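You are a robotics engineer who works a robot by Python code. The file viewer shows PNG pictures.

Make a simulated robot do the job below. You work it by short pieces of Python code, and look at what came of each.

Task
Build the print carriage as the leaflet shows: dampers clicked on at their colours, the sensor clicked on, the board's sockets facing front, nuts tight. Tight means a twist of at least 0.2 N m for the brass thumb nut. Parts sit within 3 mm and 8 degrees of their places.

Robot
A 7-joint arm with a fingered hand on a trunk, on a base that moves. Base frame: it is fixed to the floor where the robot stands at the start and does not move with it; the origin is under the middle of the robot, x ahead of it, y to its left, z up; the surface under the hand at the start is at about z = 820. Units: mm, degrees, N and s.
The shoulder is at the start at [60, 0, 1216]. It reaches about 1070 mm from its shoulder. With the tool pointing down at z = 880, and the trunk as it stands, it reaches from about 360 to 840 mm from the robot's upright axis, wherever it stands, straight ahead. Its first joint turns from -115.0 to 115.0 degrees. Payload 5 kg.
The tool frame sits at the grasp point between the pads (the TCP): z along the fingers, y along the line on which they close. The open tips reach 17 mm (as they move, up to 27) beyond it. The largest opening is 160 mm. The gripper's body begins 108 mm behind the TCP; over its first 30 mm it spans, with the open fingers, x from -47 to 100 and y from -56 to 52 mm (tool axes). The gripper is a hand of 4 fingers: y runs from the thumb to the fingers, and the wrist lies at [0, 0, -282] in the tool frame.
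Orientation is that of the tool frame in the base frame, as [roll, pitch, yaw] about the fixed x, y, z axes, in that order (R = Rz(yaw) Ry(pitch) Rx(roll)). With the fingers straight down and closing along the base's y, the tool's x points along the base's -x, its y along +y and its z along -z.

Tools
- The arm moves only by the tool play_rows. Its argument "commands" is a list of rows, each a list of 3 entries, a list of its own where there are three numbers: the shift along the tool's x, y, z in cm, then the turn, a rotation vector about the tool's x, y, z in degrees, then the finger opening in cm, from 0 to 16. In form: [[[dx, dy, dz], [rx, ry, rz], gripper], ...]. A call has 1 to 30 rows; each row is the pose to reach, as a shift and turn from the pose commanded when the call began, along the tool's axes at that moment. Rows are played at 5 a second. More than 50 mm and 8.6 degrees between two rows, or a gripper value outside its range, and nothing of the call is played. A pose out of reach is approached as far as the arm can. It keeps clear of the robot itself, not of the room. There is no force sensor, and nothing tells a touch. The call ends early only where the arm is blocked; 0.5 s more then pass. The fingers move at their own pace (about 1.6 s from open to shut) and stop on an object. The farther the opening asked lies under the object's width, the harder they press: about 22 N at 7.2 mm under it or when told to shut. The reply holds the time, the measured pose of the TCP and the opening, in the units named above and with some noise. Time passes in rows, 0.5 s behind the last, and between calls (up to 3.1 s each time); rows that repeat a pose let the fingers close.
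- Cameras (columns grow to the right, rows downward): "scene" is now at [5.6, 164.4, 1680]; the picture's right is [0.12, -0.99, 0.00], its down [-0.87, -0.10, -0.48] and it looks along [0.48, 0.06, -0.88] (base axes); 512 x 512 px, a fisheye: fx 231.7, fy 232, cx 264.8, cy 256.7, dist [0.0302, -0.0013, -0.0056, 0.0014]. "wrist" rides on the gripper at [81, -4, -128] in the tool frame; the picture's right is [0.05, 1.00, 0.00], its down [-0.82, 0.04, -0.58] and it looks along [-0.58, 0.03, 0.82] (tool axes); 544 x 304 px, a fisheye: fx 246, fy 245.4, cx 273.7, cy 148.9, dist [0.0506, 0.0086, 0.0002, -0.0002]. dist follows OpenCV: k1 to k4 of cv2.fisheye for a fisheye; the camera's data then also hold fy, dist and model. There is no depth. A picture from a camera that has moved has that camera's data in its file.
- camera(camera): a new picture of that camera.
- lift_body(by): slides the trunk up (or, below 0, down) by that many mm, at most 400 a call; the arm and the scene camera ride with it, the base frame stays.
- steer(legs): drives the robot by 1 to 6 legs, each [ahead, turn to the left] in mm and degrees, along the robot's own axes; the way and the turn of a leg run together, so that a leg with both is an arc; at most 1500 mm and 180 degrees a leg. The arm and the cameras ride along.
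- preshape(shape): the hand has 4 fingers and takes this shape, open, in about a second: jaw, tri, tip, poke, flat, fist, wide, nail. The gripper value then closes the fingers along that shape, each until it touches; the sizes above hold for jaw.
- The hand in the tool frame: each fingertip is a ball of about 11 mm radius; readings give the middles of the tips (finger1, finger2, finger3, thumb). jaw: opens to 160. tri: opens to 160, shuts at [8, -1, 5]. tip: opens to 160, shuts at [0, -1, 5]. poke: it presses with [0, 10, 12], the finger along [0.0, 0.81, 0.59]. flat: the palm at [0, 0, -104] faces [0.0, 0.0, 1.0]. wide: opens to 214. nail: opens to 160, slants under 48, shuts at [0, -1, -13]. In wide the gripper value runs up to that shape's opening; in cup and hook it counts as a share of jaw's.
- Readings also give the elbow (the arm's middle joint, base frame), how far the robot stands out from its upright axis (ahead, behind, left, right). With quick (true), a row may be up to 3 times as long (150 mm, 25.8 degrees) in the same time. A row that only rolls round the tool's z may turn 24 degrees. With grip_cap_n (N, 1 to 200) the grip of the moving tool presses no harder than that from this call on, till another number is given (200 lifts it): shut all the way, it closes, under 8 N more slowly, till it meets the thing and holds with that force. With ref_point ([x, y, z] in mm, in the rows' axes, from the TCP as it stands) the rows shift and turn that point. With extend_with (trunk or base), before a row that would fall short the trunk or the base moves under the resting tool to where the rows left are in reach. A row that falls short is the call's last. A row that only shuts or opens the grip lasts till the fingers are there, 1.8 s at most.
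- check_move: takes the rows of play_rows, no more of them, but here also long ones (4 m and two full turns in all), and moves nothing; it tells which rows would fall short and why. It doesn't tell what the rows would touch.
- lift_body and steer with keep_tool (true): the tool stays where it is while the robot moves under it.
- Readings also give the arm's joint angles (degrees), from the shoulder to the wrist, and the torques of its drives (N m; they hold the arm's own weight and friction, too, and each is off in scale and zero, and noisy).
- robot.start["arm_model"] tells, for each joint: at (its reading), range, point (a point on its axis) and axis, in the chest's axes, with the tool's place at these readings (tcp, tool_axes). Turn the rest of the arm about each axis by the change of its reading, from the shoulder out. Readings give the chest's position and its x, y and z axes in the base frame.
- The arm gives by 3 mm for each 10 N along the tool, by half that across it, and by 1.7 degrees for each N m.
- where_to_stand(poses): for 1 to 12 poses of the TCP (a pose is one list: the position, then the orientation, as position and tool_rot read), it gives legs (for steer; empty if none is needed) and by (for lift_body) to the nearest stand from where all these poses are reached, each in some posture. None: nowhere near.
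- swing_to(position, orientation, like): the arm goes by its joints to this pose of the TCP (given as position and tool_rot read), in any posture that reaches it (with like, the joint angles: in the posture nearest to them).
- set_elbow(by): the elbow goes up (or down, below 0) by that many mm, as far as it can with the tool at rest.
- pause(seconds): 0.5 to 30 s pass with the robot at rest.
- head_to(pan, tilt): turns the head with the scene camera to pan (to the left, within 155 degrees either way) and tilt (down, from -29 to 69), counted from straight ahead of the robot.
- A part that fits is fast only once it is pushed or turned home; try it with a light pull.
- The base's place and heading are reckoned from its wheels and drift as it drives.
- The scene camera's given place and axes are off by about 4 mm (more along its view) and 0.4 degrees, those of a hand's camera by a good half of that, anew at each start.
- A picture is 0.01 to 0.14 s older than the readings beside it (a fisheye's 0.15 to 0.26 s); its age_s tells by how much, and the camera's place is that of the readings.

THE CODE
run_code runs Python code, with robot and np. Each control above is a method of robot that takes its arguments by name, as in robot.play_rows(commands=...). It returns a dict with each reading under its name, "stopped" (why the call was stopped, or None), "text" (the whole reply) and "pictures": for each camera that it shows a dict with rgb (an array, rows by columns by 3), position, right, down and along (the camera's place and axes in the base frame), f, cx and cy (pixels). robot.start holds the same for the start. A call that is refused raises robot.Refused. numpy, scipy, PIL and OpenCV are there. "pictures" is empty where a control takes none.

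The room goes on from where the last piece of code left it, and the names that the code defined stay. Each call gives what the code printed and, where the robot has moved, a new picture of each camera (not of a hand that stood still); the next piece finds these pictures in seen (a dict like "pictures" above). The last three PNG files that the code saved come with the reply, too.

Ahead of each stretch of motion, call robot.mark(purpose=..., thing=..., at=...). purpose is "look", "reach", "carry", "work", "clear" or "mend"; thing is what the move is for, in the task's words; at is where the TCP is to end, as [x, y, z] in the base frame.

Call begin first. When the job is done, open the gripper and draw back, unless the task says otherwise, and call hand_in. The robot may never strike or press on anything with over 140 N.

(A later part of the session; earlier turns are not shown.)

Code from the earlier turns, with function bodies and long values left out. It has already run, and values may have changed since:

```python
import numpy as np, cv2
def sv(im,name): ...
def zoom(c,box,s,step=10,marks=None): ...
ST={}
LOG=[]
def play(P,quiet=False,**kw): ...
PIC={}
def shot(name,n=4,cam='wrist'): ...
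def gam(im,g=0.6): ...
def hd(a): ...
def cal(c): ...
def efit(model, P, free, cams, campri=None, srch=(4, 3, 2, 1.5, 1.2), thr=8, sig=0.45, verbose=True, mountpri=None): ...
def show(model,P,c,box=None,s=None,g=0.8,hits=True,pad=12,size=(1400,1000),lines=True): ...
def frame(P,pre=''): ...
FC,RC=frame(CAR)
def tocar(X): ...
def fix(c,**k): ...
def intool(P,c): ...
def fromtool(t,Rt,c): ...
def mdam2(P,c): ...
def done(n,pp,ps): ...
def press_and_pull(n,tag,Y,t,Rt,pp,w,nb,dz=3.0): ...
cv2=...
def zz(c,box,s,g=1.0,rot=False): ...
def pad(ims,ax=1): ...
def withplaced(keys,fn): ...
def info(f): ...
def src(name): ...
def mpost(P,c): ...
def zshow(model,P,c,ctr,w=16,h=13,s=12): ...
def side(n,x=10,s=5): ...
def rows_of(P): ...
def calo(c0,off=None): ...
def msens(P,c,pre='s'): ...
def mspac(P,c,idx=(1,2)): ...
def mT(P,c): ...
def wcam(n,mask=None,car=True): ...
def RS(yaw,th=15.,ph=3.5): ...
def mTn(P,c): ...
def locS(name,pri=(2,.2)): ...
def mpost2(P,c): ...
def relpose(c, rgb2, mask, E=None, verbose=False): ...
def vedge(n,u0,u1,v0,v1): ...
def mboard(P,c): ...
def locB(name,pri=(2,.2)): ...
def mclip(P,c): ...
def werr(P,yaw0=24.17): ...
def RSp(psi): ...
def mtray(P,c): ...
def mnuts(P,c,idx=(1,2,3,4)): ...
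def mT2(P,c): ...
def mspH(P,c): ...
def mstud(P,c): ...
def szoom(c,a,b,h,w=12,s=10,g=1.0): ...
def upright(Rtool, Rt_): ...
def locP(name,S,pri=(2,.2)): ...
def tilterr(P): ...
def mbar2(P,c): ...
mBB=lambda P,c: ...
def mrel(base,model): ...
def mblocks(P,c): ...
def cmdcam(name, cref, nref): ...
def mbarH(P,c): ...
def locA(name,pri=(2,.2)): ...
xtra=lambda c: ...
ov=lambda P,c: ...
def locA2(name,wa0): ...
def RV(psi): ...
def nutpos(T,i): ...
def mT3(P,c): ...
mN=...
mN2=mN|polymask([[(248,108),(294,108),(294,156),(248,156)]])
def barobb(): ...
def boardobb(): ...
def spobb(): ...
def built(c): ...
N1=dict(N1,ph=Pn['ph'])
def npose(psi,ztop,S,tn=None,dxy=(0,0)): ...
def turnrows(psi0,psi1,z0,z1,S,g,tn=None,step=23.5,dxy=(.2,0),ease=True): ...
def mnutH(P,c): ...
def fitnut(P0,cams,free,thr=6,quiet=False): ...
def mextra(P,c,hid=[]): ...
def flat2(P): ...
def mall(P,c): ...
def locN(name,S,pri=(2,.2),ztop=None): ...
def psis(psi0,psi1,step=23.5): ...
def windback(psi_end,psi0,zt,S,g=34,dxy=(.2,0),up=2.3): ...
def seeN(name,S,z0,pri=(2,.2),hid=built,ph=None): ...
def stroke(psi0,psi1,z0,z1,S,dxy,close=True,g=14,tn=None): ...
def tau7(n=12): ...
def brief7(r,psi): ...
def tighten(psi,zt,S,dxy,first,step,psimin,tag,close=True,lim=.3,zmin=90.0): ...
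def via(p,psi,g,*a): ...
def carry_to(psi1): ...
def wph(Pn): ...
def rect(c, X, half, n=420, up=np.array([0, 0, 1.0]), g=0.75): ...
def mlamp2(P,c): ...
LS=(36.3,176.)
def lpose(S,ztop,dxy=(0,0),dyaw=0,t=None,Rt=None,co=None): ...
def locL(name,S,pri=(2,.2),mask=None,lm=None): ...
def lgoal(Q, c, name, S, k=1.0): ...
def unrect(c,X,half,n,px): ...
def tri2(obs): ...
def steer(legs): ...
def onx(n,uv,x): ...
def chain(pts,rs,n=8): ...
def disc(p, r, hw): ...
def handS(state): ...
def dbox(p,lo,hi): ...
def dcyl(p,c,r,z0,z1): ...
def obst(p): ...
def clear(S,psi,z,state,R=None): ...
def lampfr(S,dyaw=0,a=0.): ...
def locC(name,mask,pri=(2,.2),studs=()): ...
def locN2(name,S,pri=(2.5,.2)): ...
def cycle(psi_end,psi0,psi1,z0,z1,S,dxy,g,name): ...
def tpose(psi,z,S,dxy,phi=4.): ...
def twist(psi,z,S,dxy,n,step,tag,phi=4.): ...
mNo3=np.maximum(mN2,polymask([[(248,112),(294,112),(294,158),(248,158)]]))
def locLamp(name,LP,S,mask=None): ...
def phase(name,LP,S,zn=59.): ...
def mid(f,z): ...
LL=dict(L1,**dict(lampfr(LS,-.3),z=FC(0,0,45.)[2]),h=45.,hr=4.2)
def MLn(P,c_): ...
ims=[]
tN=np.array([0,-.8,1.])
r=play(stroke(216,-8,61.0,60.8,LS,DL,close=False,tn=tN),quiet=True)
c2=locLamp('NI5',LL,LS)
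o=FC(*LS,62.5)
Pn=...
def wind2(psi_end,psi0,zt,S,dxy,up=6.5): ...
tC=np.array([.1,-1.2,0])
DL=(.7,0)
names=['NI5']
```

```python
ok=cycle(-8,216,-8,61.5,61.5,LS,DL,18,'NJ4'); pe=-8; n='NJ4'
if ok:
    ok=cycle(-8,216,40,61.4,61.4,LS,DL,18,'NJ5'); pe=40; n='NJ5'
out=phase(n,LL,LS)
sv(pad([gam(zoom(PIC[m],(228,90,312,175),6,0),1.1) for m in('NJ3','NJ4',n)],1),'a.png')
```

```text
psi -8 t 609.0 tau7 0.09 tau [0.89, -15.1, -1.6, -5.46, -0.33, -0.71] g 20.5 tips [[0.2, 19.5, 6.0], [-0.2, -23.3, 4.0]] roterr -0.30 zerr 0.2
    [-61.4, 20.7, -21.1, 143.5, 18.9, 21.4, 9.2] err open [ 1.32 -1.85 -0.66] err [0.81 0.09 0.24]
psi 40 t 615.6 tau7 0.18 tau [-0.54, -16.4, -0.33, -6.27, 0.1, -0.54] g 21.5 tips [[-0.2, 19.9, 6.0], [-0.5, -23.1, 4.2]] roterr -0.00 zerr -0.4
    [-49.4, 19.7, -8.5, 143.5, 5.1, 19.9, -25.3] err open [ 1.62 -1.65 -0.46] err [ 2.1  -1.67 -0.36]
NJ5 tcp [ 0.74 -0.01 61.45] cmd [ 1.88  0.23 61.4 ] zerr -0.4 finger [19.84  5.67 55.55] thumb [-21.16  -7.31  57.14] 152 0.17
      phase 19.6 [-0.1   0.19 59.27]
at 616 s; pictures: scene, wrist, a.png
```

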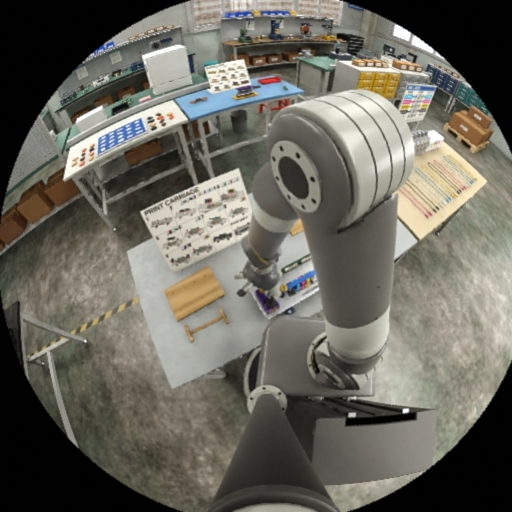

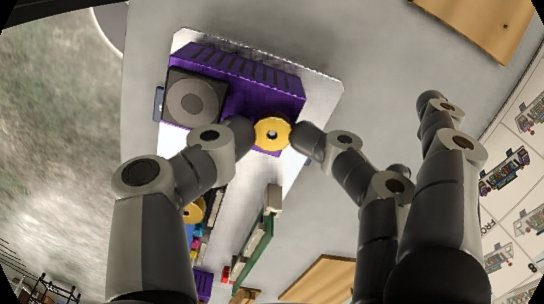

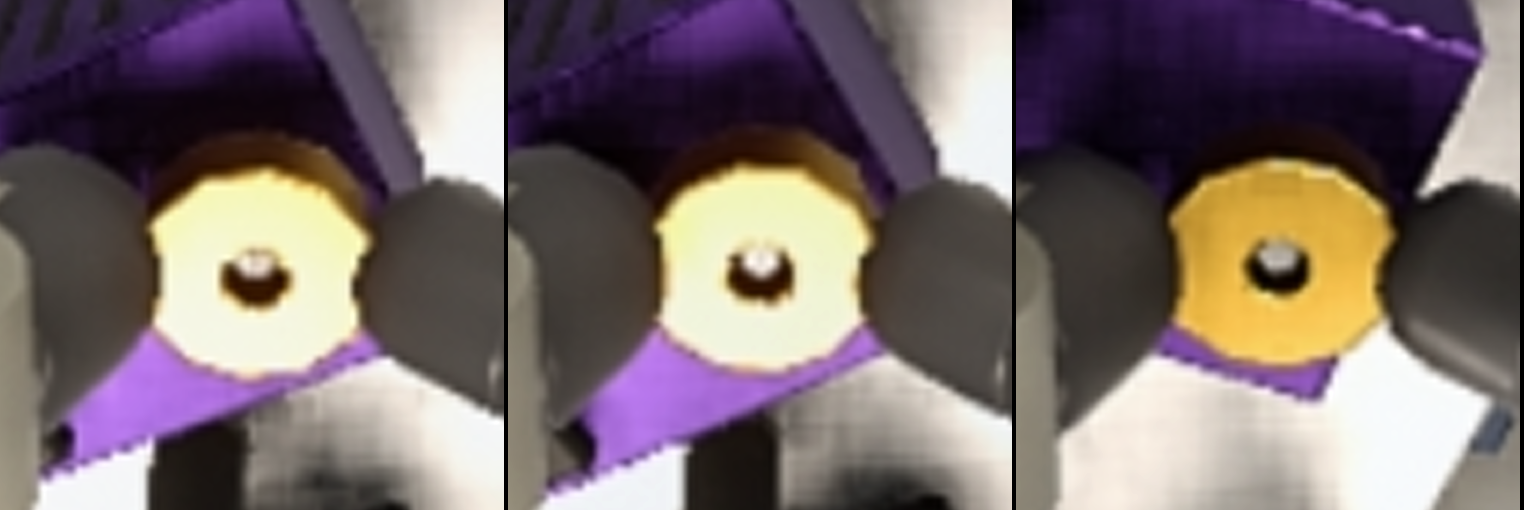

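```python
psi=40; names=['NJ5']
for k in range(3):
    r=play([npose(psi-16*f,61.2,LS,tC,DL)+(18,) for f in(.5,1)],quiet=True); psi-=16; brief7(r,psi); e=np.array(r['position'])-ST['p']; print('     err',e)
    n='NK%d'%k; shot(n); names.append(n); out=phase(n,LL,LS)
    if r['joint torques'][6]>.27 or r['stopped'] or np.linalg.norm(e)>3.5: break
sv(pad([gam(zoom(PIC[m],(235,98,305,170),5,0),1.2) for m in names],1),'a.png')
```

```text
psi 24 t 616.3 tau7 0.14 tau [-1.31, -16.08, 0.32, -7.47, 0.36, -0.8] g 21.4 tips [[0.1, 18.7, 5.2], [0.5, -23.7, 4.1]] roterr -0.20 zerr 1.0
     err [-0.35 -2.98  1.04]
NK0 tcp [ 0.95 -1.72 61.06] cmd [ 1.9 -0.1 61.2] zerr 1.0 finger [19.64 -1.49 55.85] thumb [-22.76  -1.59  56.96] 136 0.21
      phase 19.7 [-0.27  1.29 59.17]
psi 8 t 617.2 tau7 0.23 tau [0.21, -15.35, -1.36, -7.2, 0.27, -0.97] g 20.8 tips [[0.1, 18.7, 5.2], [-0.2, -22.4, 4.1]] roterr 0.10 zerr 1.2
     err [ 0.59 -2.85  1.24]
NK1 tcp [ 0.42 -0.85 63.37] cmd [ 1.82 -0.43 61.2 ] zerr 1.2 finger [18.55 -5.69 58.42] thumb [-21.18   4.88  58.97] 116 0.21
      phase 17.6 [-0.47  0.22 59.76]
psi -8 t 618.1 tau7 0.26 tau [-1.28, -15.95, -1.26, -8.44, 0.44, -1.17] g 21.6 tips [[0.0, 20.0, 5.6], [-0.2, -22.4, 4.1]] roterr 0.30 zerr 1.2
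     err [-1.09 -2.41  1.24]
NK2 tcp [ 0.39  0.12 63.41] cmd [ 1.66 -0.72 61.2 ] zerr 1.2 finger [ 17.47 -10.42  58.08] thumb [-18.85  11.49  59.02] 103 0.15
      phase 13.0 [-0.09  1.24 59.53]
at 618 s; pictures: scene, wrist, a.png
```

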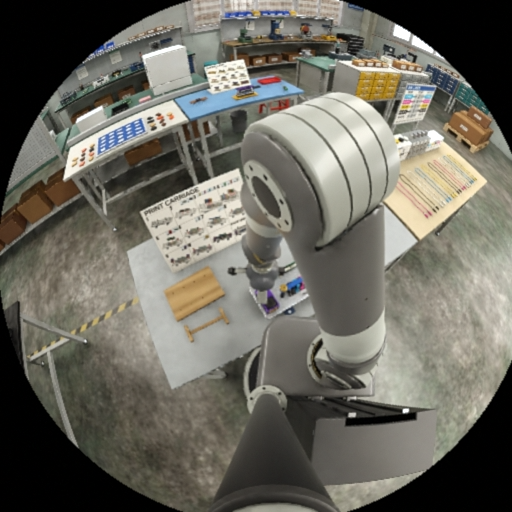

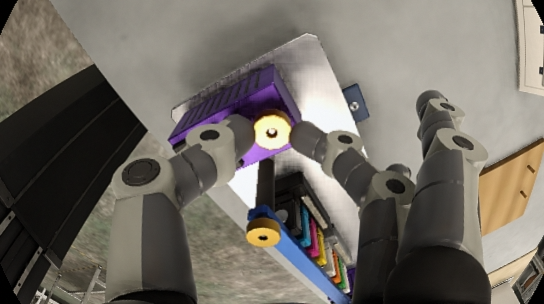

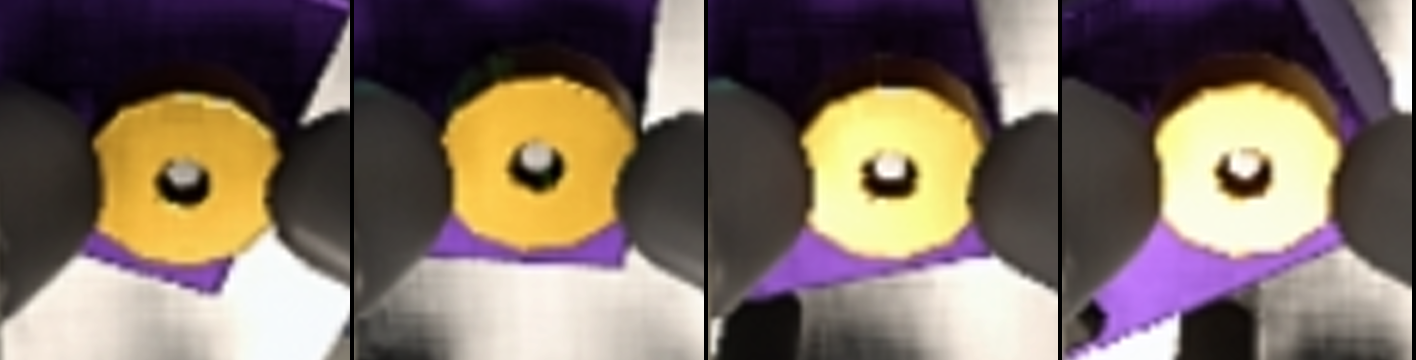

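```python
for ps in(216,220,224): print(ps,{k:(round(v[0],1),v[1]) for k,v in clear(LS,ps,59.2,'c',RS(ps,0,4)).items()},{k:(round(v[0],1),v[1]) for k,v in clear(LS,ps,59.2,'o',RS(ps,0,4)).items()})
ZT=58.9; DT=(.5,0)
ps_=psis(-8,214)
rows=[(ST['p'],ST['R'],29)]+[npose(x,68,LS,tC,DL)+(33,) for x in ps_[:-2]]+[npose(ps_[-2],68,LS,tC,DL)+(29,),tpose(213,65,LS,DT,3)+(29,),tpose(220,61,LS,DT)+(29,),tpose(220,ZT,LS,DT)+(29,),tpose(220,ZT,LS,DT)+(14,)]
r=play(rows,quiet=True); brief7(r,220); e=np.array(r['position'])-ST['p']; print(e,r['joint angles']); shot('NL'); out=phase('NL',LL,LS); names=[]
if not r['stopped'] and np.linalg.norm(e)<4:
    psi,names=twist(220,ZT,LS,DT,3,11,'NL')
    for n in names: out=phase(n,LL,LS)
sv(pad([gam(zoom(PIC[n],(235,98,305,170),5,0),.8) for n in ['NL']+names],1),'a.png')
```

```text
216 {'thumb': (np.float64(41.7), 'fan'), 'finger': (np.float64(2.7), 'fan'), 'idle': (np.float64(15.8), 'nut')} {'thumb': (np.float64(49.5), 'fan'), 'finger': (np.float64(-3.8), 'fan'), 'idle': (np.float64(23.4), 'nut')}
220 {'thumb': (np.float64(41.4), 'fan'), 'finger': (np.float64(3.1), 'fan'), 'idle': (np.float64(11.5), 'nut')} {'thumb': (np.float64(49.0), 'fan'), 'finger': (np.float64(-3.4), 'fan'), 'idle': (np.float64(19.4), 'nut')}
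224 {'thumb': (np.float64(40.9), 'fan'), 'finger': (np.float64(3.5), 'fan'), 'idle': (np.float64(7.2), 'nut')} {'thumb': (np.float64(48.4), 'fan'), 'finger': (np.float64(-2.9), 'fan'), 'idle': (np.float64(15.9), 'nut')}
psi 220 t 623.0 tau7 0.23 tau [-1.2, -15.39, 2.77, -3.14, 0.29, 0.37] g 21.6 tips [[0.1, 19.1, 4.8], [-0.2, -22.4, 4.1]] roterr -0.00 zerr -0.4
[ 1.7  -1.49 -0.36] [-6.9, 26.2, 37.1, 140.6, -45.6, 31.1, -163.2]
NL tcp [-0.2  -2.79 59.11] cmd [-0.69 -0.13 58.99] zerr -0.4 finger [-18.86  -8.03  55.6 ] thumb [20.96  3.51 53.53] 117 0.15
      phase 20.7 [ 0.17 -1.52 59.87]
psi 209 t 623.9 tau7 0.19 tau [-1.46, -15.03, 4.93, -3.43, 0.82, -0.06] g 21.5 tips [[-0.4, 20.1, 4.6], [-0.2, -22.4, 4.1]] roterr 0.10 zerr -0.7
     err [ 2.1  -2.1  -0.66]
psi 198 t 624.8 tau7 0.16 tau [-1.27, -15.44, 3.67, -4.36, 0.41, -0.08] g 21.3 tips [[-1.0, 18.4, 4.4], [-0.1, -21.4, 3.2]] roterr -0.10 zerr -0.6
     err [ 1.66 -1.82 -0.56]
psi 187 t 626.0 tau7 0.29 tau [-0.04, -15.52, 2.96, -4.84, 0.25, 0.06] g 21.0 tips [[-1.0, 18.4, 4.4], [-0.1, -21.4, 3.2]] roterr 0.20 zerr -0.4
     err [ 1.27 -0.95 -0.36]
NL0 tcp [-2.2  -3.13 59.49] cmd [-0.7   0.1  58.99] zerr -0.7 finger [-22.45  -4.3   55.76] thumb [19.91 -1.02 54.44] 122 0.21
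      phase 15.5 [-1.25 -0.8  59.3 ]
NL1 tcp [-1.4  -1.88 57.78] cmd [-0.65  0.33 58.99] zerr -0.6 finger [-19.85   1.04  54.61] thumb [19.66 -3.84 53.18] 122 0.25
      phase 19.6 [-0.26 -1.   58.77]
NL2 tcp [-1.63 -0.9  59.14] cmd [-0.57  0.54 58.99] zerr -0.4 finger [-19.12   5.6   55.87] thumb [18.67 -6.92 54.68] 130 0.30
      phase 21.5 [-0.88 -0.63 58.88]
at 626 s; pictures: scene, wrist, a.png
```

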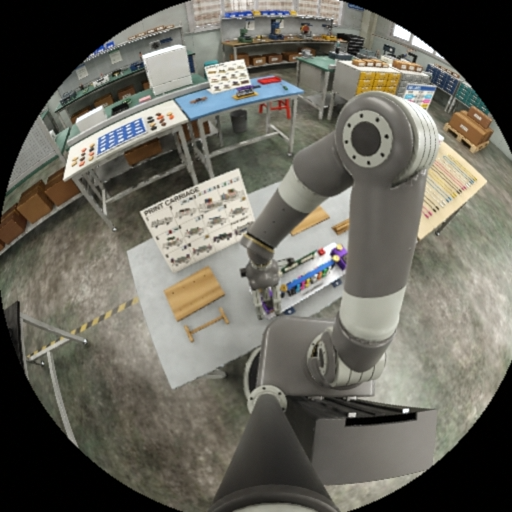

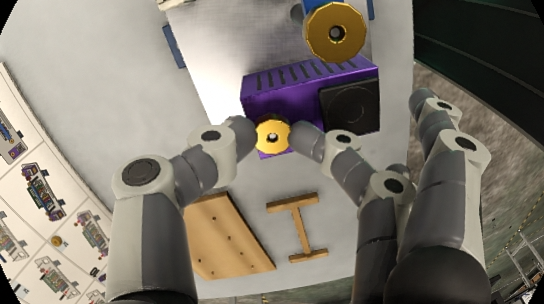

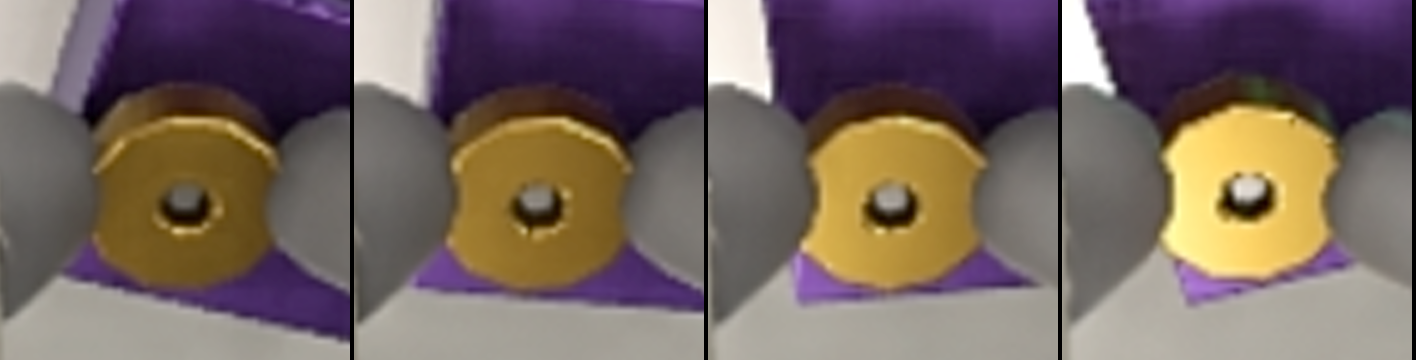

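```python
r=play([tpose(187-x,ZT,LS,DT)+(14,) for x in(1,2,3,4,5)],quiet=True); brief7(r,182); print(np.array(r['position'])-ST['p']); shot('NL3'); out=phase('NL3',LL,LS)
T=[(np.degrees(np.arctan2(R[1,1],R[0,1])),g,r_['joint torques'][6],r_['joint angles'][6]) for (p,R,g),r_ in LOG[-110:]]
A=np.array([t for t in T if t[1]>=28 and t[1]<40]); print('open-hand readings',len(A),A[:,2].mean(),A[:,2].std())
print([(round(a),round(q),t) for a,g,t,q in A.tolist()])
```

```text
psi 182 t 627.3 tau7 0.23 tau [-0.42, -15.45, 2.08, -5.5, 0.38, 0.16] g 21.0 tips [[-0.1, 19.3, 6.3], [-0.1, -21.4, 3.2]] roterr 0.40 zerr -0.1
[ 1.26 -0.86 -0.06]
NL3 tcp [-1.71 -0.5  59.36] cmd [-0.52  0.63 58.99] zerr -0.1 finger [-19.94   6.79  54.2 ] thumb [18.11 -7.96 54.93] 136 0.23
      phase 17.8 [-0.95 -0.8  59.15]
open-hand readings 27 0.09555555555555557 0.051520102752753906
[(170, -157, 0.14), (167, 131, 0.12), (-56, 18, 0.09), (60, -85, 0.13), (135, -156, 0.03), (135, -156, 0.05), (135, -157, 0.11), (135, -157, 0.16), (-151, 70, 0.14), (-135, 83, 0.01), (-180, 117, 0.03), (48, -85, 0.07), (56, -103, 0.14), (56, -102, 0.12), (56, -102, 0.07), (56, -103, 0.12), (56, -103, 0.03), (56, -103, 0.02), (-178, 84, 0.21), (-79, 16, 0.11), (5, -46, 0.12), (-144, -156, 0.09), (-144, -158, 0.11), (-144, -160, 0.02), (-144, -159, 0.14), (-144, -161, 0.04), (-144, -159, 0.16)]
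at 627 s; pictures: scene, wrist
```

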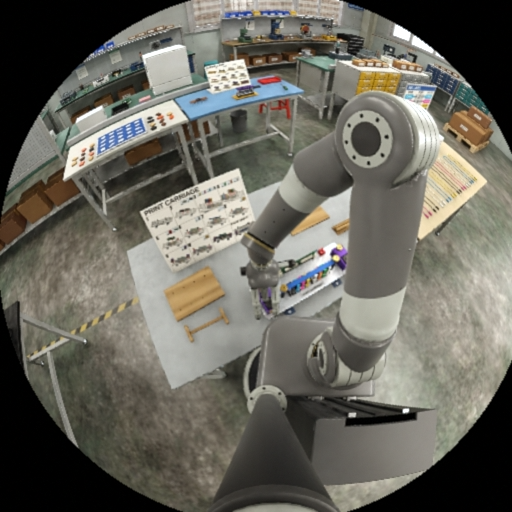

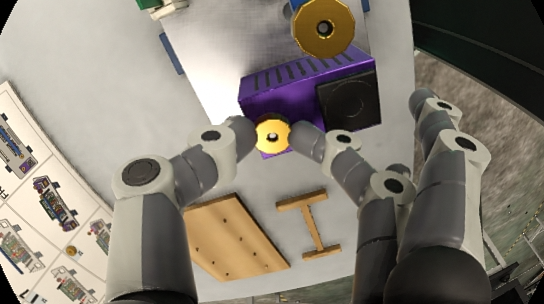

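```python
p0=ST['p'].copy(); R0=ST['R'].copy(); r0=ST['r']; print(r0['joint torques'])
for dz in((2.5,5),(7,9)):
    r=play([(p0+[0,0,d],R0,14) for d in dz]+[(p0+[0,0,dz[-1]],R0,14)],quiet=True); brief7(r,182); e=np.array(r['position'])-ST['p']; print('   lift',dz[-1],'moved',np.array(r['position'])-r0['position'],'err',e)
    shot('NP%d'%dz[-1]); locLamp('NP%d'%dz[-1],LL,LS)
    if e[2]>-.55*dz[-1]: break
sv(pad([gam(zoom(PIC[n],(235,98,305,170),5,0),1.1) for n in ['NL3']+[m for m in('NP5','NP9') if m in PIC]],1),'a.png')
```

```text
[-0.42, -15.45, 2.08, -5.5, 0.38, 0.16, 0.23]
psi 182 t 628.4 tau7 0.12 tau [0.17, -13.31, 0.72, -5.22, -0.12, -0.45] g 16.5 tips [[0.2, 13.0, 4.2], [-0.5, -12.9, -0.6]] roterr 0.10 zerr 4.0
   lift 5 moved [-1.4  0.8  9.1] err [-0.14 -0.06  4.04]
NP5 tcp [-1.87 -0.25 68.09] cmd [-0.52  0.63 63.99] zerr 4.0 finger [-14.2    4.64  64.82] thumb [10.28 -4.66 67.78] 142 0.20
at 628 s; pictures: scene, wrist, a.png
```

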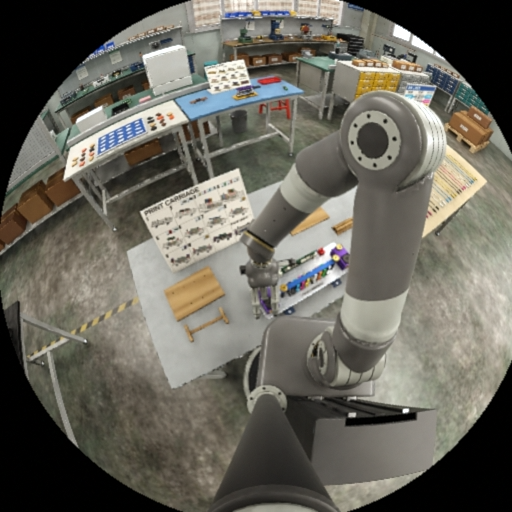

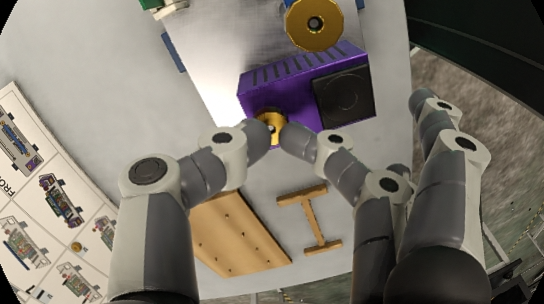

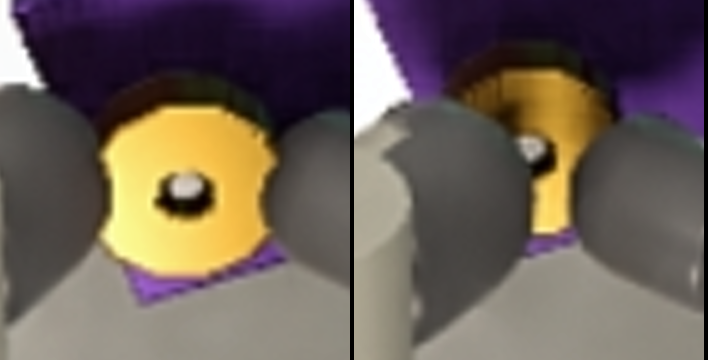

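```python
def toolphase(name):
    c=fix(cal(PIC[name]),mask=mN); best=None
    o=c['fp']+c['fR']@np.array([0,-1.3,.5]); Rn=c['fR']@np.diag([1,-1,-1.]); P0=dict(N1,**fromtool(np.array([0,-1.3,.5]),np.diag([1,-1,-1.]),c)); P0['ph']=0
    Pn,(cc,)=fitnut(P0,[c],dict(x=2,y=2,z=1.5,rx=2,ry=2),quiet=True)
    F,R_=frame(Pn); v=Rn.T@R_@hd(Pn['ph']); return np.degrees(np.arctan2(v[1],v[0]))%30,Pn,cc
rowsim=[]
for grp in(['XG','NA0','NA1','NA2'],['NB9','NC0','NC1','NC2','NC3','NC4'],['ND1','ND2','ND3','ND4'],['NH','NH0','NH1','NH2','NH3'],['NJ5','NK0','NK1','NK2'],['NL','NL0','NL1','NL2','NL3']):
    ims=[]; s=''
    for n in grp:
        ph,Pn,cc=toolphase(n); R=PIC[n]['cR']; s+='%s psi %.0f toolphase %.0f | '%(n,np.degrees(np.arctan2(R[1,1],R[0,1])),ph)
        im=gam(zoom(PIC[n],(246,110,294,158),4.8,0),1.0); cv2.putText(im,n,(2,14),0,.5,(255,255,255),1); ims.append(im)
    print(s); rowsim.append(pad(ims,1))
sv(pad(rowsim,0),'a.png')
```

```text
XG psi -165 toolphase 14 | NA0 psi -165 toolphase 14 | NA1 psi -180 toolphase 25 | NA2 psi 167 toolphase 10 | 
NB9 psi -112 toolphase 0 | NC0 psi -129 toolphase 6 | NC1 psi -146 toolphase 7 | NC2 psi -121 toolphase 16 | NC3 psi -136 toolphase 25 | NC4 psi -151 toolphase 2 | 
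ND1 psi -135 toolphase 13 | ND2 psi -150 toolphase 21 | ND3 psi -165 toolphase 11 | ND4 psi -180 toolphase 21 | 
NH psi -139 toolphase 6 | NH0 psi -150 toolphase 15 | NH1 psi -161 toolphase 25 | NH2 psi -172 toolphase 4 | NH3 psi -178 toolphase 6 | 
NJ5 psi 40 toolphase 5 | NK0 psi 24 toolphase 24 | NK1 psi 8 toolphase 19 | NK2 psi -8 toolphase 25 | 
NL psi -140 toolphase 12 | NL0 psi -151 toolphase 24 | NL1 psi -162 toolphase 3 | NL2 psi -173 toolphase 16 | NL3 psi -178 toolphase 13 |
at 628 s; pictures: a.png
```

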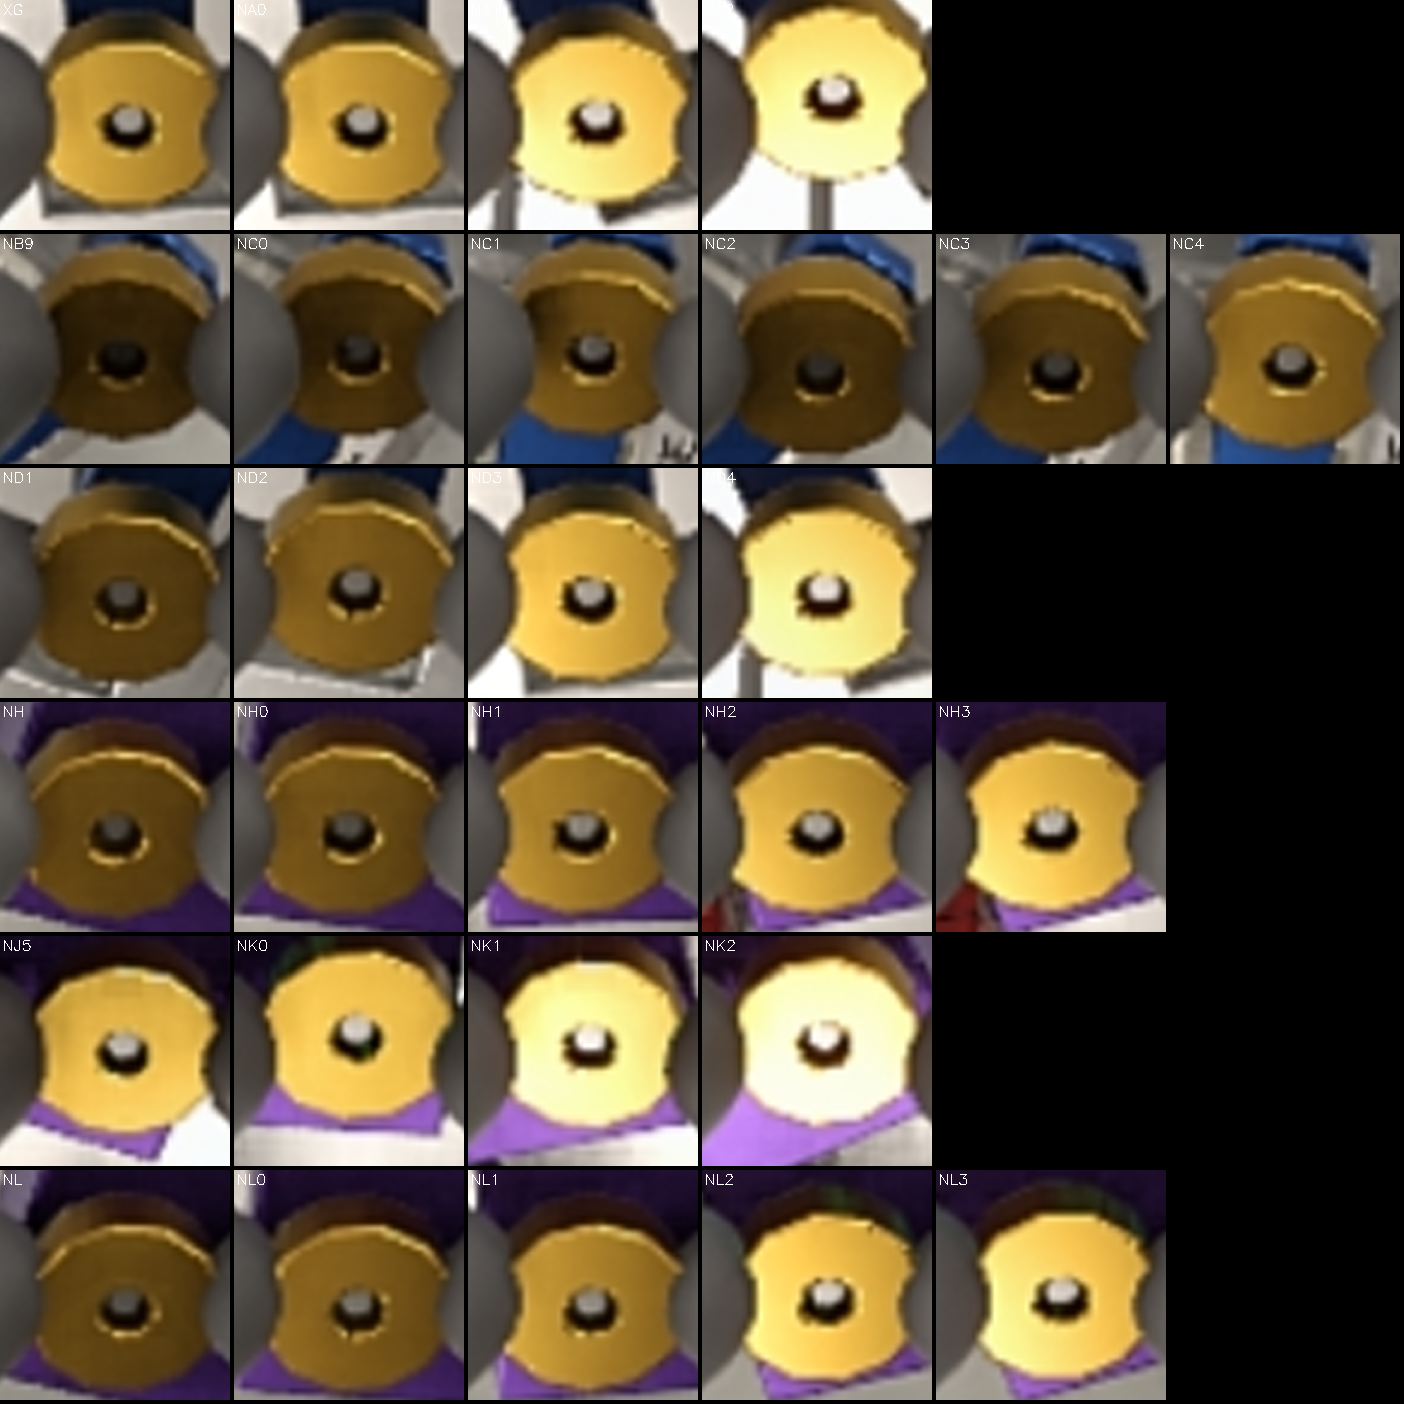

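```python
for (p,R,g),r in LOG:
    e=np.array(r['position'])-p; et=R.T@e
    if abs(et[2])>3.6 or np.hypot(et[0],et[1])>4.5: print('%.0f %s g %.0f w %.1f err(tool) %s at %s'%(r['clock'],r['shape'],g,r['grip_width'],et.round(1),tocar(p).round(0)))
print(ST['r']['text'])
```

```text
67 tip g 20 w 30.3 err(tool) [-1.2  0.8 -6. ] at [-3. 20. 46.]
83 tip g 20 w 28.1 err(tool) [-1.3  0.4 -4. ] at [-2. 63. 51.]
102 tip g 20 w 30.3 err(tool) [ 2.   0.9 -6.1] at [-5. 43. 50.]
119 tip g 20 w 30.6 err(tool) [ 0.7  0.5 -4.8] at [-3. 85. 50.]
135 tip g 20 w 30.4 err(tool) [ 0.8 -1.5 -5.8] at [ -3. -14.  51.]
154 tip g 20 w 28.5 err(tool) [ 1.6 -0.3 -4.7] at [ -3. -36.  52.]
171 tip g 20 w 29.0 err(tool) [-0.5 -0.8 -3.6] at [ -3. -59.  52.]
189 tip g 20 w 29.7 err(tool) [ 0.4 -0.  -5.7] at [ -3. -81.  49.]
211 tip g 14 w 20.4 err(tool) [ 0.4  1.1 -5.7] at [  72. -123.   14.]
220 tip g 14 w 21.7 err(tool) [-0.2  0.8 -5. ] at [  73. -122.   17.]
221 tip g 14 w 22.0 err(tool) [ 0.5  1.  -7.5] at [  73. -122.   14.]
228 tip g 14 w 22.6 err(tool) [-0.7  1.  -8.7] at [  73. -121.   12.]
234 tip g 14 w 22.6 err(tool) [-0.   1.2 -7.7] at [  73. -121.   13.]
252 tip g 0 w 0.0 err(tool) [-0.3  1.2 -5.7] at [74.  1. 55.]
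361 tip g 14 w 17.1 err(tool) [-9.3 -0.1  0.1] at [ -1. 119.  92.]
363 tip g 14 w 17.6 err(tool) [-8.2 -0.8  0.4] at [ -1. 118.  92.]
364 tip g 14 w 17.7 err(tool) [-7.2 -0.1  0.2] at [ -1. 117.  92.]
365 tip g 14 w 18.3 err(tool) [-5.6 -0.3  0.5] at [ -3. 117.  92.]
541 tip g 18 w 23.0 err(tool) [ 5.   0.1 -0.7] at [  36. -174.   65.]
546 tip g 14 w 22.4 err(tool) [ 1.2  1.  -4.9] at [  37. -174.   64.]
628 tip g 14 w 16.5 err(tool) [ 0.1  0.4 -4. ] at [ 37. 179.  67.]
clock: 628.4
position: [440.2, 133.8, 929.2]
tool_rot: [176.2, 0.3, -87.9]
grip_width: 16.5
shape: tip
fingertips: [[30.3, 93.5, 3.8], [0.2, 13.0, 4.2], [-29.6, 94.8, 3.4], [-0.5, -12.9, -0.6]]
joint angles: [-8.4, 23.1, 33.5, 141.1, -33.4, 28.8, -137.0]
joint torques: [0.17, -13.31, 0.72, -5.22, -0.12, -0.45, 0.12]
elbow: [348.2, -13.5, 1557.7]
joints allow a turn about the tool's z of: [360.0, -60.0]
trunk travel left (down, up): [-826.0, 164.0]
robot x, y, heading: [106.4, -9.0, -12.1]
stands out: [380.0, 302.0, 345.0, 345.0]
chest position: [106.5, -12.4, 1216.4]
chest axes: [[0.9781, -0.208, 0.0003], [0.208, 0.9781, 0.0001], [-0.0003, 0.0, 1.0]]
head pan, tilt: [6.6, 61.1]
at 628 s; pictures: none, as the robot has not moved
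```

```python
robot.mark(purpose="mend",thing="grip on the brass thumb nut on the left lamp stud",at=[float(x) for x in tpose(217,59.2,LS,DT)[0]])
ZT=59.1; DT=(.6,.6)
rows=[(ST['p']+[0,0,4],ST['R'],29)]+[tpose(x,z,LS,DT)+(29,) for x,z in((190,66),(198,65),(206,64),(214,61.5),(217,ZT))]+[tpose(217,ZT,LS,DT)+(13,)]
r=play(rows,quiet=True); brief7(r,217); e=np.array(r['position'])-ST['p']; print(e); shot('NM'); out=phase('NM',LL,LS); print('tool phase',toolphase('NM')[0]); names=['NM']
if not r['stopped'] and np.linalg.norm(e)<4:
    robot.mark(purpose="work",thing="brass thumb nut on the left lamp stud",at=[float(x) for x in tpose(185,ZT,LS,DT)[0]])
    r=play([tpose(x,ZT,LS,DT)+(13,) for x in(205,185)],quiet=True,quick=True); brief7(r,185); print(np.array(r['position'])-ST['p']); shot('NM0'); names.append('NM0'); out=phase('NM0',LL,LS); print('tool phase',toolphase('NM0')[0])
sv(pad([gam(zoom(PIC[n],(235,98,305,170),5,0),.9) for n in names],1),'a.png')
```

```text
psi 217 t 631.0 tau7 0.11 tau [-0.92, -14.64, 3.62, -4.92, 0.17, 0.2] g 21.7 tips [[0.1, 20.5, 5.4], [0.5, -22.8, 2.8]] roterr -0.10 zerr 0.6
[ 2.09 -1.83  0.64]
NM tcp [-0.72 -2.45 60.48] cmd [-0.6   0.53 59.19] zerr 0.6 finger [-21.04  -6.95  56.46] thumb [21.39  2.09 56.16] 121 0.15
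      phase 21.7 [ 0.06 -1.35 59.97]
tool phase 13.60131243255203
psi 185 t 631.9 tau7 0.32 tau [-1.09, -15.8, 2.69, -5.81, 0.02, -0.2] g 19.7 tips [[-0.2, 18.9, 6.8], [-0.5, -22.4, 3.4]] roterr -0.10 zerr 1.0
[ 1.22 -1.28  1.04]
NM0 tcp [-1.26 -0.45 60.77] cmd [-0.45  1.18 59.19] zerr 1.0 finger [-19.47   5.8   55.05] thumb [19.98 -6.83 56.12] 136 0.28
      phase 18.4 [-0.4  -0.36 59.28]
tool phase 13.85595194032095
at 632 s; pictures: scene, wrist, a.png
```

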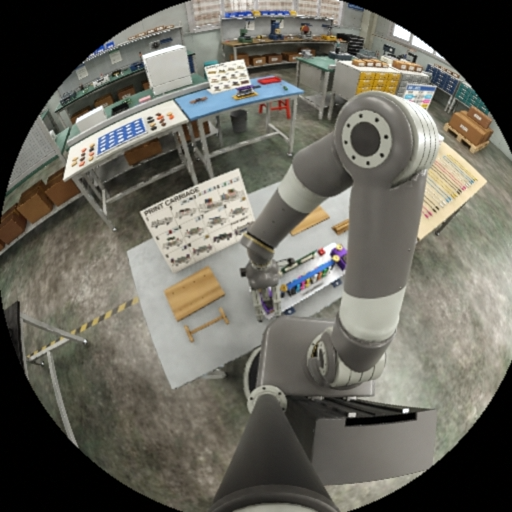

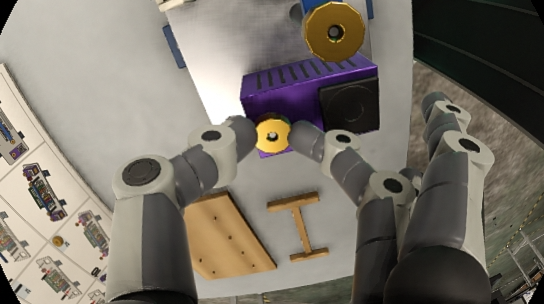

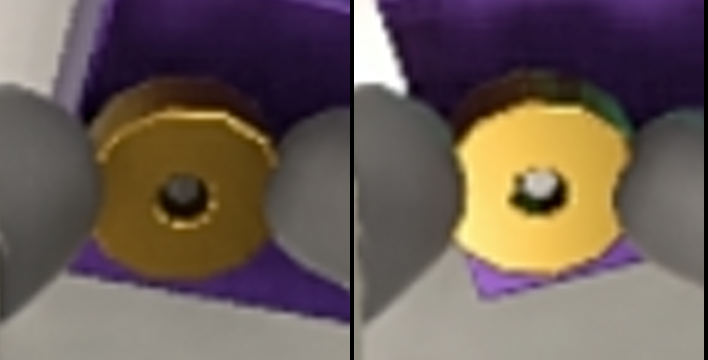

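```python
r=play([tpose(179.5,ZT,LS,DT)+(13,)],quiet=True); brief7(r,179.5); print(np.array(r['position'])-ST['p']); shot('NM1'); out=phase('NM1',LL,LS); print('tool phase',toolphase('NM1')[0])
sv(pad([gam(zoom(PIC[n],(235,98,305,170),6,0),1.3) for n in('NM0','NM1')],1),'a.png')
```

```text
psi 180 t 632.5 tau7 0.20 tau [0.36, -15.59, 2.08, -4.89, 0.33, 0.16] g 19.8 tips [[-0.2, 18.9, 6.8], [-0.5, -22.4, 3.4]] roterr 0.20 zerr 0.8
[ 1.21 -1.2   0.84]
NM1 tcp [-1.68 -0.02 60.57] cmd [-0.39  1.28 59.19] zerr 0.8 finger [-19.4    7.42  54.75] thumb [19.16 -7.71 56.05] 135 0.21
      phase 16.5 [-0.9  -0.63 59.27]
tool phase 15.124769927341305
at 632 s; pictures: scene, wrist, a.png
```

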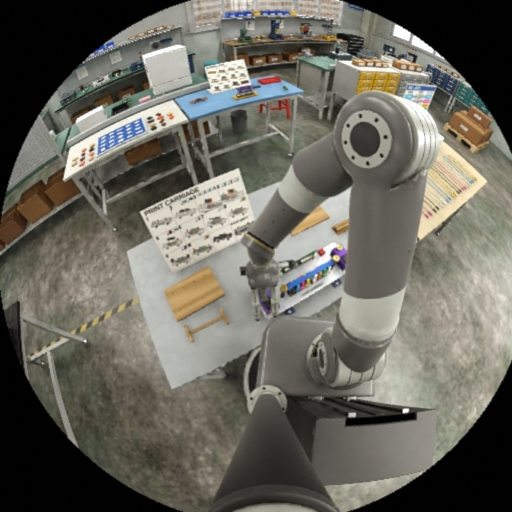

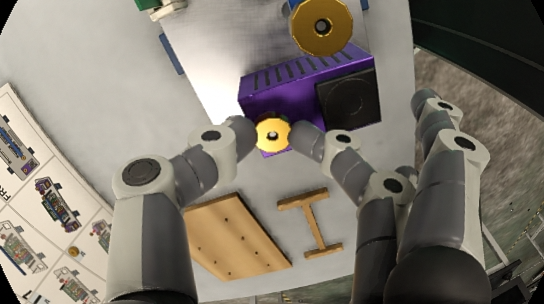

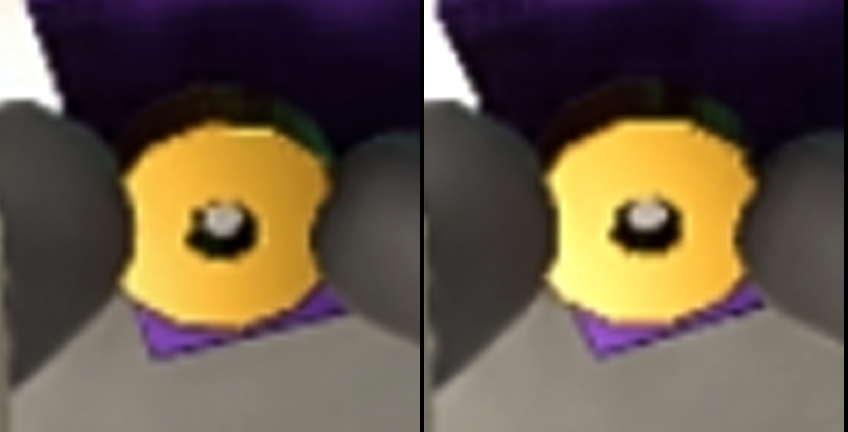

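```python
for k in range(4):
    r=robot.camera(camera='wrist'); print({a:b for a,b in r.items() if a in('clock','joint torques','tool_rot')})
for k in range(6):
    r=robot.check_move(commands=[[[0,0,0],[0,0,0],1.3]]); print({a:b for a,b in r.items() if a in('clock','joint torques','tool_rot')})
```

```text
{}
{}
{}
{}
{}
{}
{}
{}
{}
{}
at 632 s; pictures: scene, wrist
```

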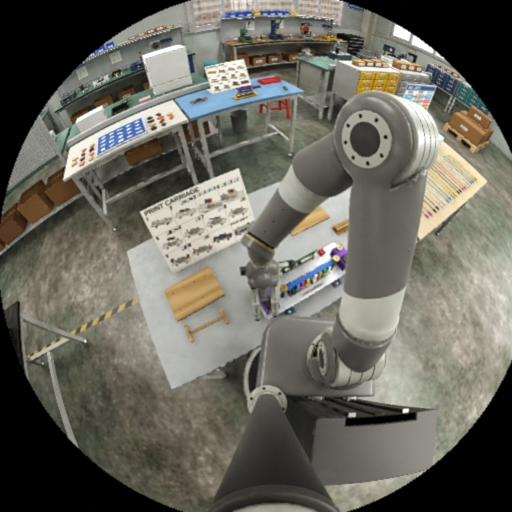

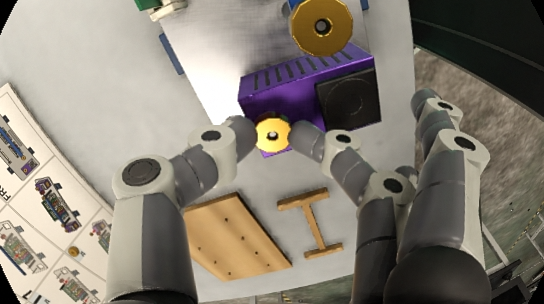

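```python
T=[]
for k in range(6):
    r=robot.pause(seconds=.5); ST['r']=r; brief7(r,179.5); T.append(r['joint torques'][6])
print(np.mean(T)); shot('NM2'); print(toolphase('NM2')[0])
```

```text
psi 180 t 633.0 tau7 0.24 tau [-0.26, -15.09, 2.42, -5.16, 0.2, 0.0] g 19.8 tips [[-0.2, 18.9, 6.8], [-0.5, -22.4, 3.4]] roterr 0.40 zerr 0.8
psi 180 t 633.5 tau7 0.36 tau [-0.2, -15.61, 2.01, -4.61, 0.23, -0.04] g 19.8 tips [[-0.2, 18.9, 6.8], [-0.5, -22.4, 3.4]] roterr 0.40 zerr 0.8
psi 180 t 634.0 tau7 0.36 tau [-0.23, -15.48, 1.53, -4.86, 0.25, -0.14] g 19.8 tips [[-0.2, 18.9, 6.8], [-0.5, -22.4, 3.4]] roterr 0.40 zerr 0.8
psi 180 t 634.5 tau7 0.31 tau [0.58, -15.5, 2.36, -5.48, 0.23, 0.05] g 19.8 tips [[-0.2, 18.9, 6.8], [-0.5, -22.4, 3.4]] roterr 0.40 zerr 0.8
psi 180 t 635.0 tau7 0.32 tau [0.06, -15.36, 2.46, -5.06, 0.21, -0.01] g 19.8 tips [[-0.2, 18.9, 6.8], [-0.5, -22.4, 3.4]] roterr 0.40 zerr 0.8
psi 180 t 635.5 tau7 0.34 tau [-0.87, -15.44, 1.97, -4.6, 0.28, -0.01] g 19.8 tips [[-0.2, 18.9, 6.8], [-0.5, -22.4, 3.4]] roterr 0.40 zerr 0.8
0.3216666666666667
18.372030277451557
at 636 s; pictures: scene, wrist
```

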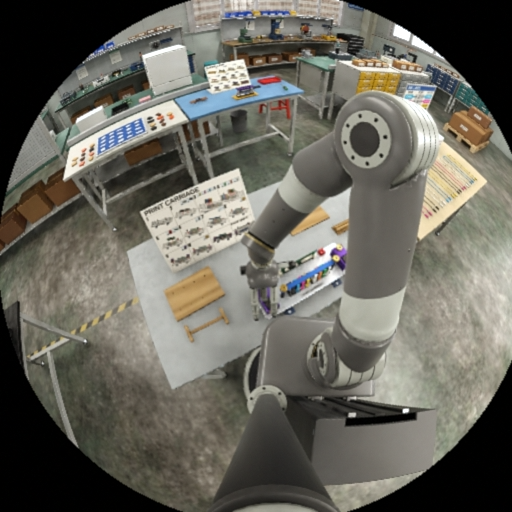

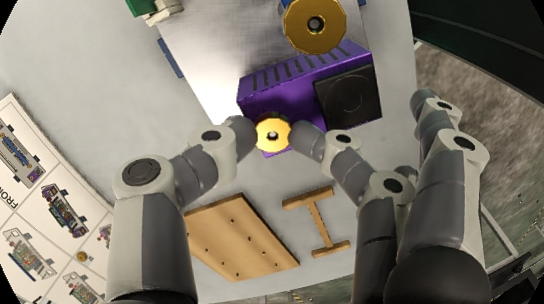

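```python
def steady(psi,n=2):
    T=[]
    for k in range(n):
        r=robot.pause(seconds=.5); ST['r']=r; T.append(r['joint torques'][6])
    brief7(r,psi); print('      steady',T,'err',np.array(r['position'])-ST['p']); return np.mean(T)
ZT=59.3; DT=(.6,.8)
robot.mark(purpose="work",thing="brass thumb nut on the left lamp stud",at=[float(x) for x in tpose(203,ZT,LS,DT)[0]])
rows=[(ST['p'],ST['R'],28)]+[tpose(x,z,LS,DT)+(28,) for x,z in((187,61.5),(195,61.5),(203,61.5),(210,60),(212,ZT))]+[tpose(212,ZT,LS,DT)+(4,)]
r=play(rows,quiet=True); brief7(r,212); e=np.array(r['position'])-ST['p']; print(e); shot('NN'); print('tool phase',toolphase('NN')[0]); names=['NN']
if not r['stopped'] and np.linalg.norm(e)<4:
    r=play([tpose(x,ZT,LS,DT)+(4,) for x in(208.5,205.5,204,203.5)],quiet=True); brief7(r,203.5); steady(203.5,3); shot('NN0'); names.append('NN0'); out=phase('NN0',LL,LS); print('tool phase',toolphase('NN0')[0])
sv(pad([gam(zoom(PIC[n],(235,98,305,170),6,0),.9) for n in names],1),'a.png')
```

```text
psi 212 t 638.8 tau7 0.08 tau [-1.0, -15.68, 2.98, -5.24, -0.05, 0.09] g 20.9 tips [[0.6, 20.5, 6.6], [0.9, -23.0, 3.9]] roterr -0.20 zerr 0.0
[ 1.82 -1.71  0.04]
tool phase 16.959320539417277
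psi 204 t 639.9 tau7 0.08 tau [0.94, -16.44, 1.82, -4.75, -0.25, 0.3] g 20.3 tips [[0.2, 18.2, 6.1], [0.9, -23.0, 3.9]] roterr 0.10 zerr -0.4
psi 204 t 641.5 tau7 0.13 tau [0.54, -16.24, 1.28, -5.19, -0.42, 0.41] g 20.3 tips [[0.2, 18.2, 6.1], [0.9, -23.0, 3.9]] roterr 0.10 zerr -0.4
      steady [0.0, 0.12, 0.13] err [ 1.07 -0.88 -0.36]
NN0 tcp [-0.94  0.22 59.13] cmd [-0.58  1.01 59.39] zerr -0.4 finger [-19.46   0.44  54.08] thumb [21.78 -0.95 53.91] 117 0.19
      phase 13.9 [-0.26 -1.23 58.95]
tool phase 24.48131611021627
at 641 s; pictures: scene, wrist, a.png
```

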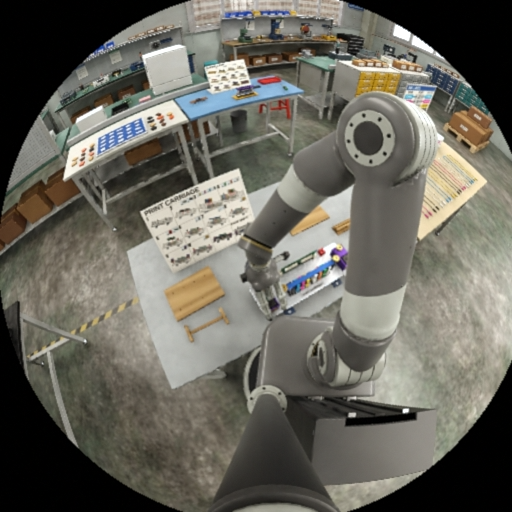

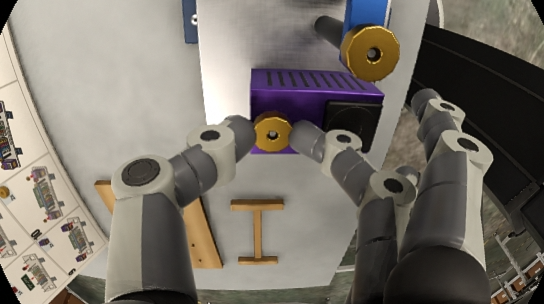

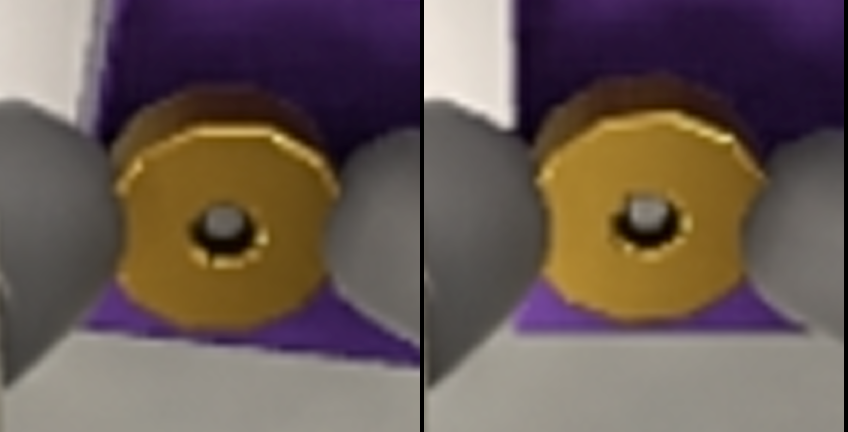

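```python
psi=203.5; prof=[]
for k in range(6):
    r=play([tpose(psi-x,ZT,LS,DT)+(4,) for x in(3,4)],quiet=True); psi-=4; t0=r['joint torques'][6]; print('post',t0,r['clock'])
    t=steady(psi,2); n='NO%d'%k; shot(n); tp,Pn,cc=toolphase(n); print('      tool phase %.1f'%tp,'nut in tool',intool(Pn,cc)[0]); prof.append((psi,t0,t,tp))
    if t>.45 or np.linalg.norm(np.array(ST['r']['position'])-ST['p'])>4: break
print(np.array(prof))
```

```text
post 0.04 642.0
psi 200 t 643.0 tau7 0.14 tau [0.76, -16.09, 1.78, -4.85, -0.21, 0.54] g 20.1 tips [[0.2, 18.2, 6.1], [0.9, -23.0, 3.9]] roterr -0.10 zerr -0.4
      steady [0.07, 0.14] err [ 0.89 -0.76 -0.36]
      tool phase 28.3 nut in tool [ 1.43 -1.22  0.49]
post 0.18 643.8
psi 196 t 644.8 tau7 0.12 tau [-0.31, -16.37, 2.83, -5.03, 0.0, -0.07] g 20.1 tips [[0.2, 18.2, 6.1], [0.6, -22.3, 4.6]] roterr -0.20 zerr -0.2
      steady [0.17, 0.12] err [ 1.1  -1.44 -0.16]
      tool phase 3.1 nut in tool [ 0.74 -1.31  0.98]
post 0.16 645.4
psi 192 t 646.4 tau7 0.17 tau [-1.09, -15.64, 1.93, -5.45, 0.17, -0.04] g 19.6 tips [[0.2, 18.2, 6.1], [0.6, -22.3, 4.6]] roterr -0.00 zerr 0.0
      steady [0.2, 0.17] err [ 1.11 -1.23  0.04]
      tool phase 4.5 nut in tool [ 1.2  -1.19  0.86]
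post 0.26 647.0
psi 188 t 648.0 tau7 0.25 tau [-0.2, -14.87, 2.76, -5.01, 0.01, -0.04] g 19.7 tips [[0.2, 18.2, 6.1], [0.6, -22.3, 4.6]] roterr 0.20 zerr -0.2
      steady [0.2, 0.25] err [ 1.2  -1.41 -0.16]
      tool phase 9.6 nut in tool [ 0.72 -1.35  0.9 ]
post 0.26 648.6
psi 184 t 649.6 tau7 0.28 tau [-0.45, -15.67, 2.39, -4.94, 0.21, -0.12] g 19.7 tips [[0.2, 18.2, 6.1], [0.6, -22.3, 4.6]] roterr 0.30 zerr 0.0
      steady [0.23, 0.28] err [ 2.1  -0.19  0.04]
      tool phase 15.3 nut in tool [ 0.49 -1.47  1.46]
post 0.35 650.1
psi 180 t 651.1 tau7 0.35 tau [-0.29, -15.76, 1.5, -5.19, 0.17, 0.05] g 19.7 tips [[0.2, 18.2, 6.1], [0.6, -22.3, 4.6]] roterr 0.30 zerr 0.1
      steady [0.25, 0.35] err [2.09 0.12 0.14]
      tool phase 11.6 nut in tool [ 1.35 -1.6   1.02]
[[199.5    0.04   0.11  28.26]
 [195.5    0.18   0.15   3.08]
 [191.5    0.16   0.18   4.52]
 [187.5    0.26   0.23   9.61]
 [183.5    0.26   0.26  15.27]
 [179.5    0.35   0.3   11.59]]
at 651 s; pictures: scene, wrist
```

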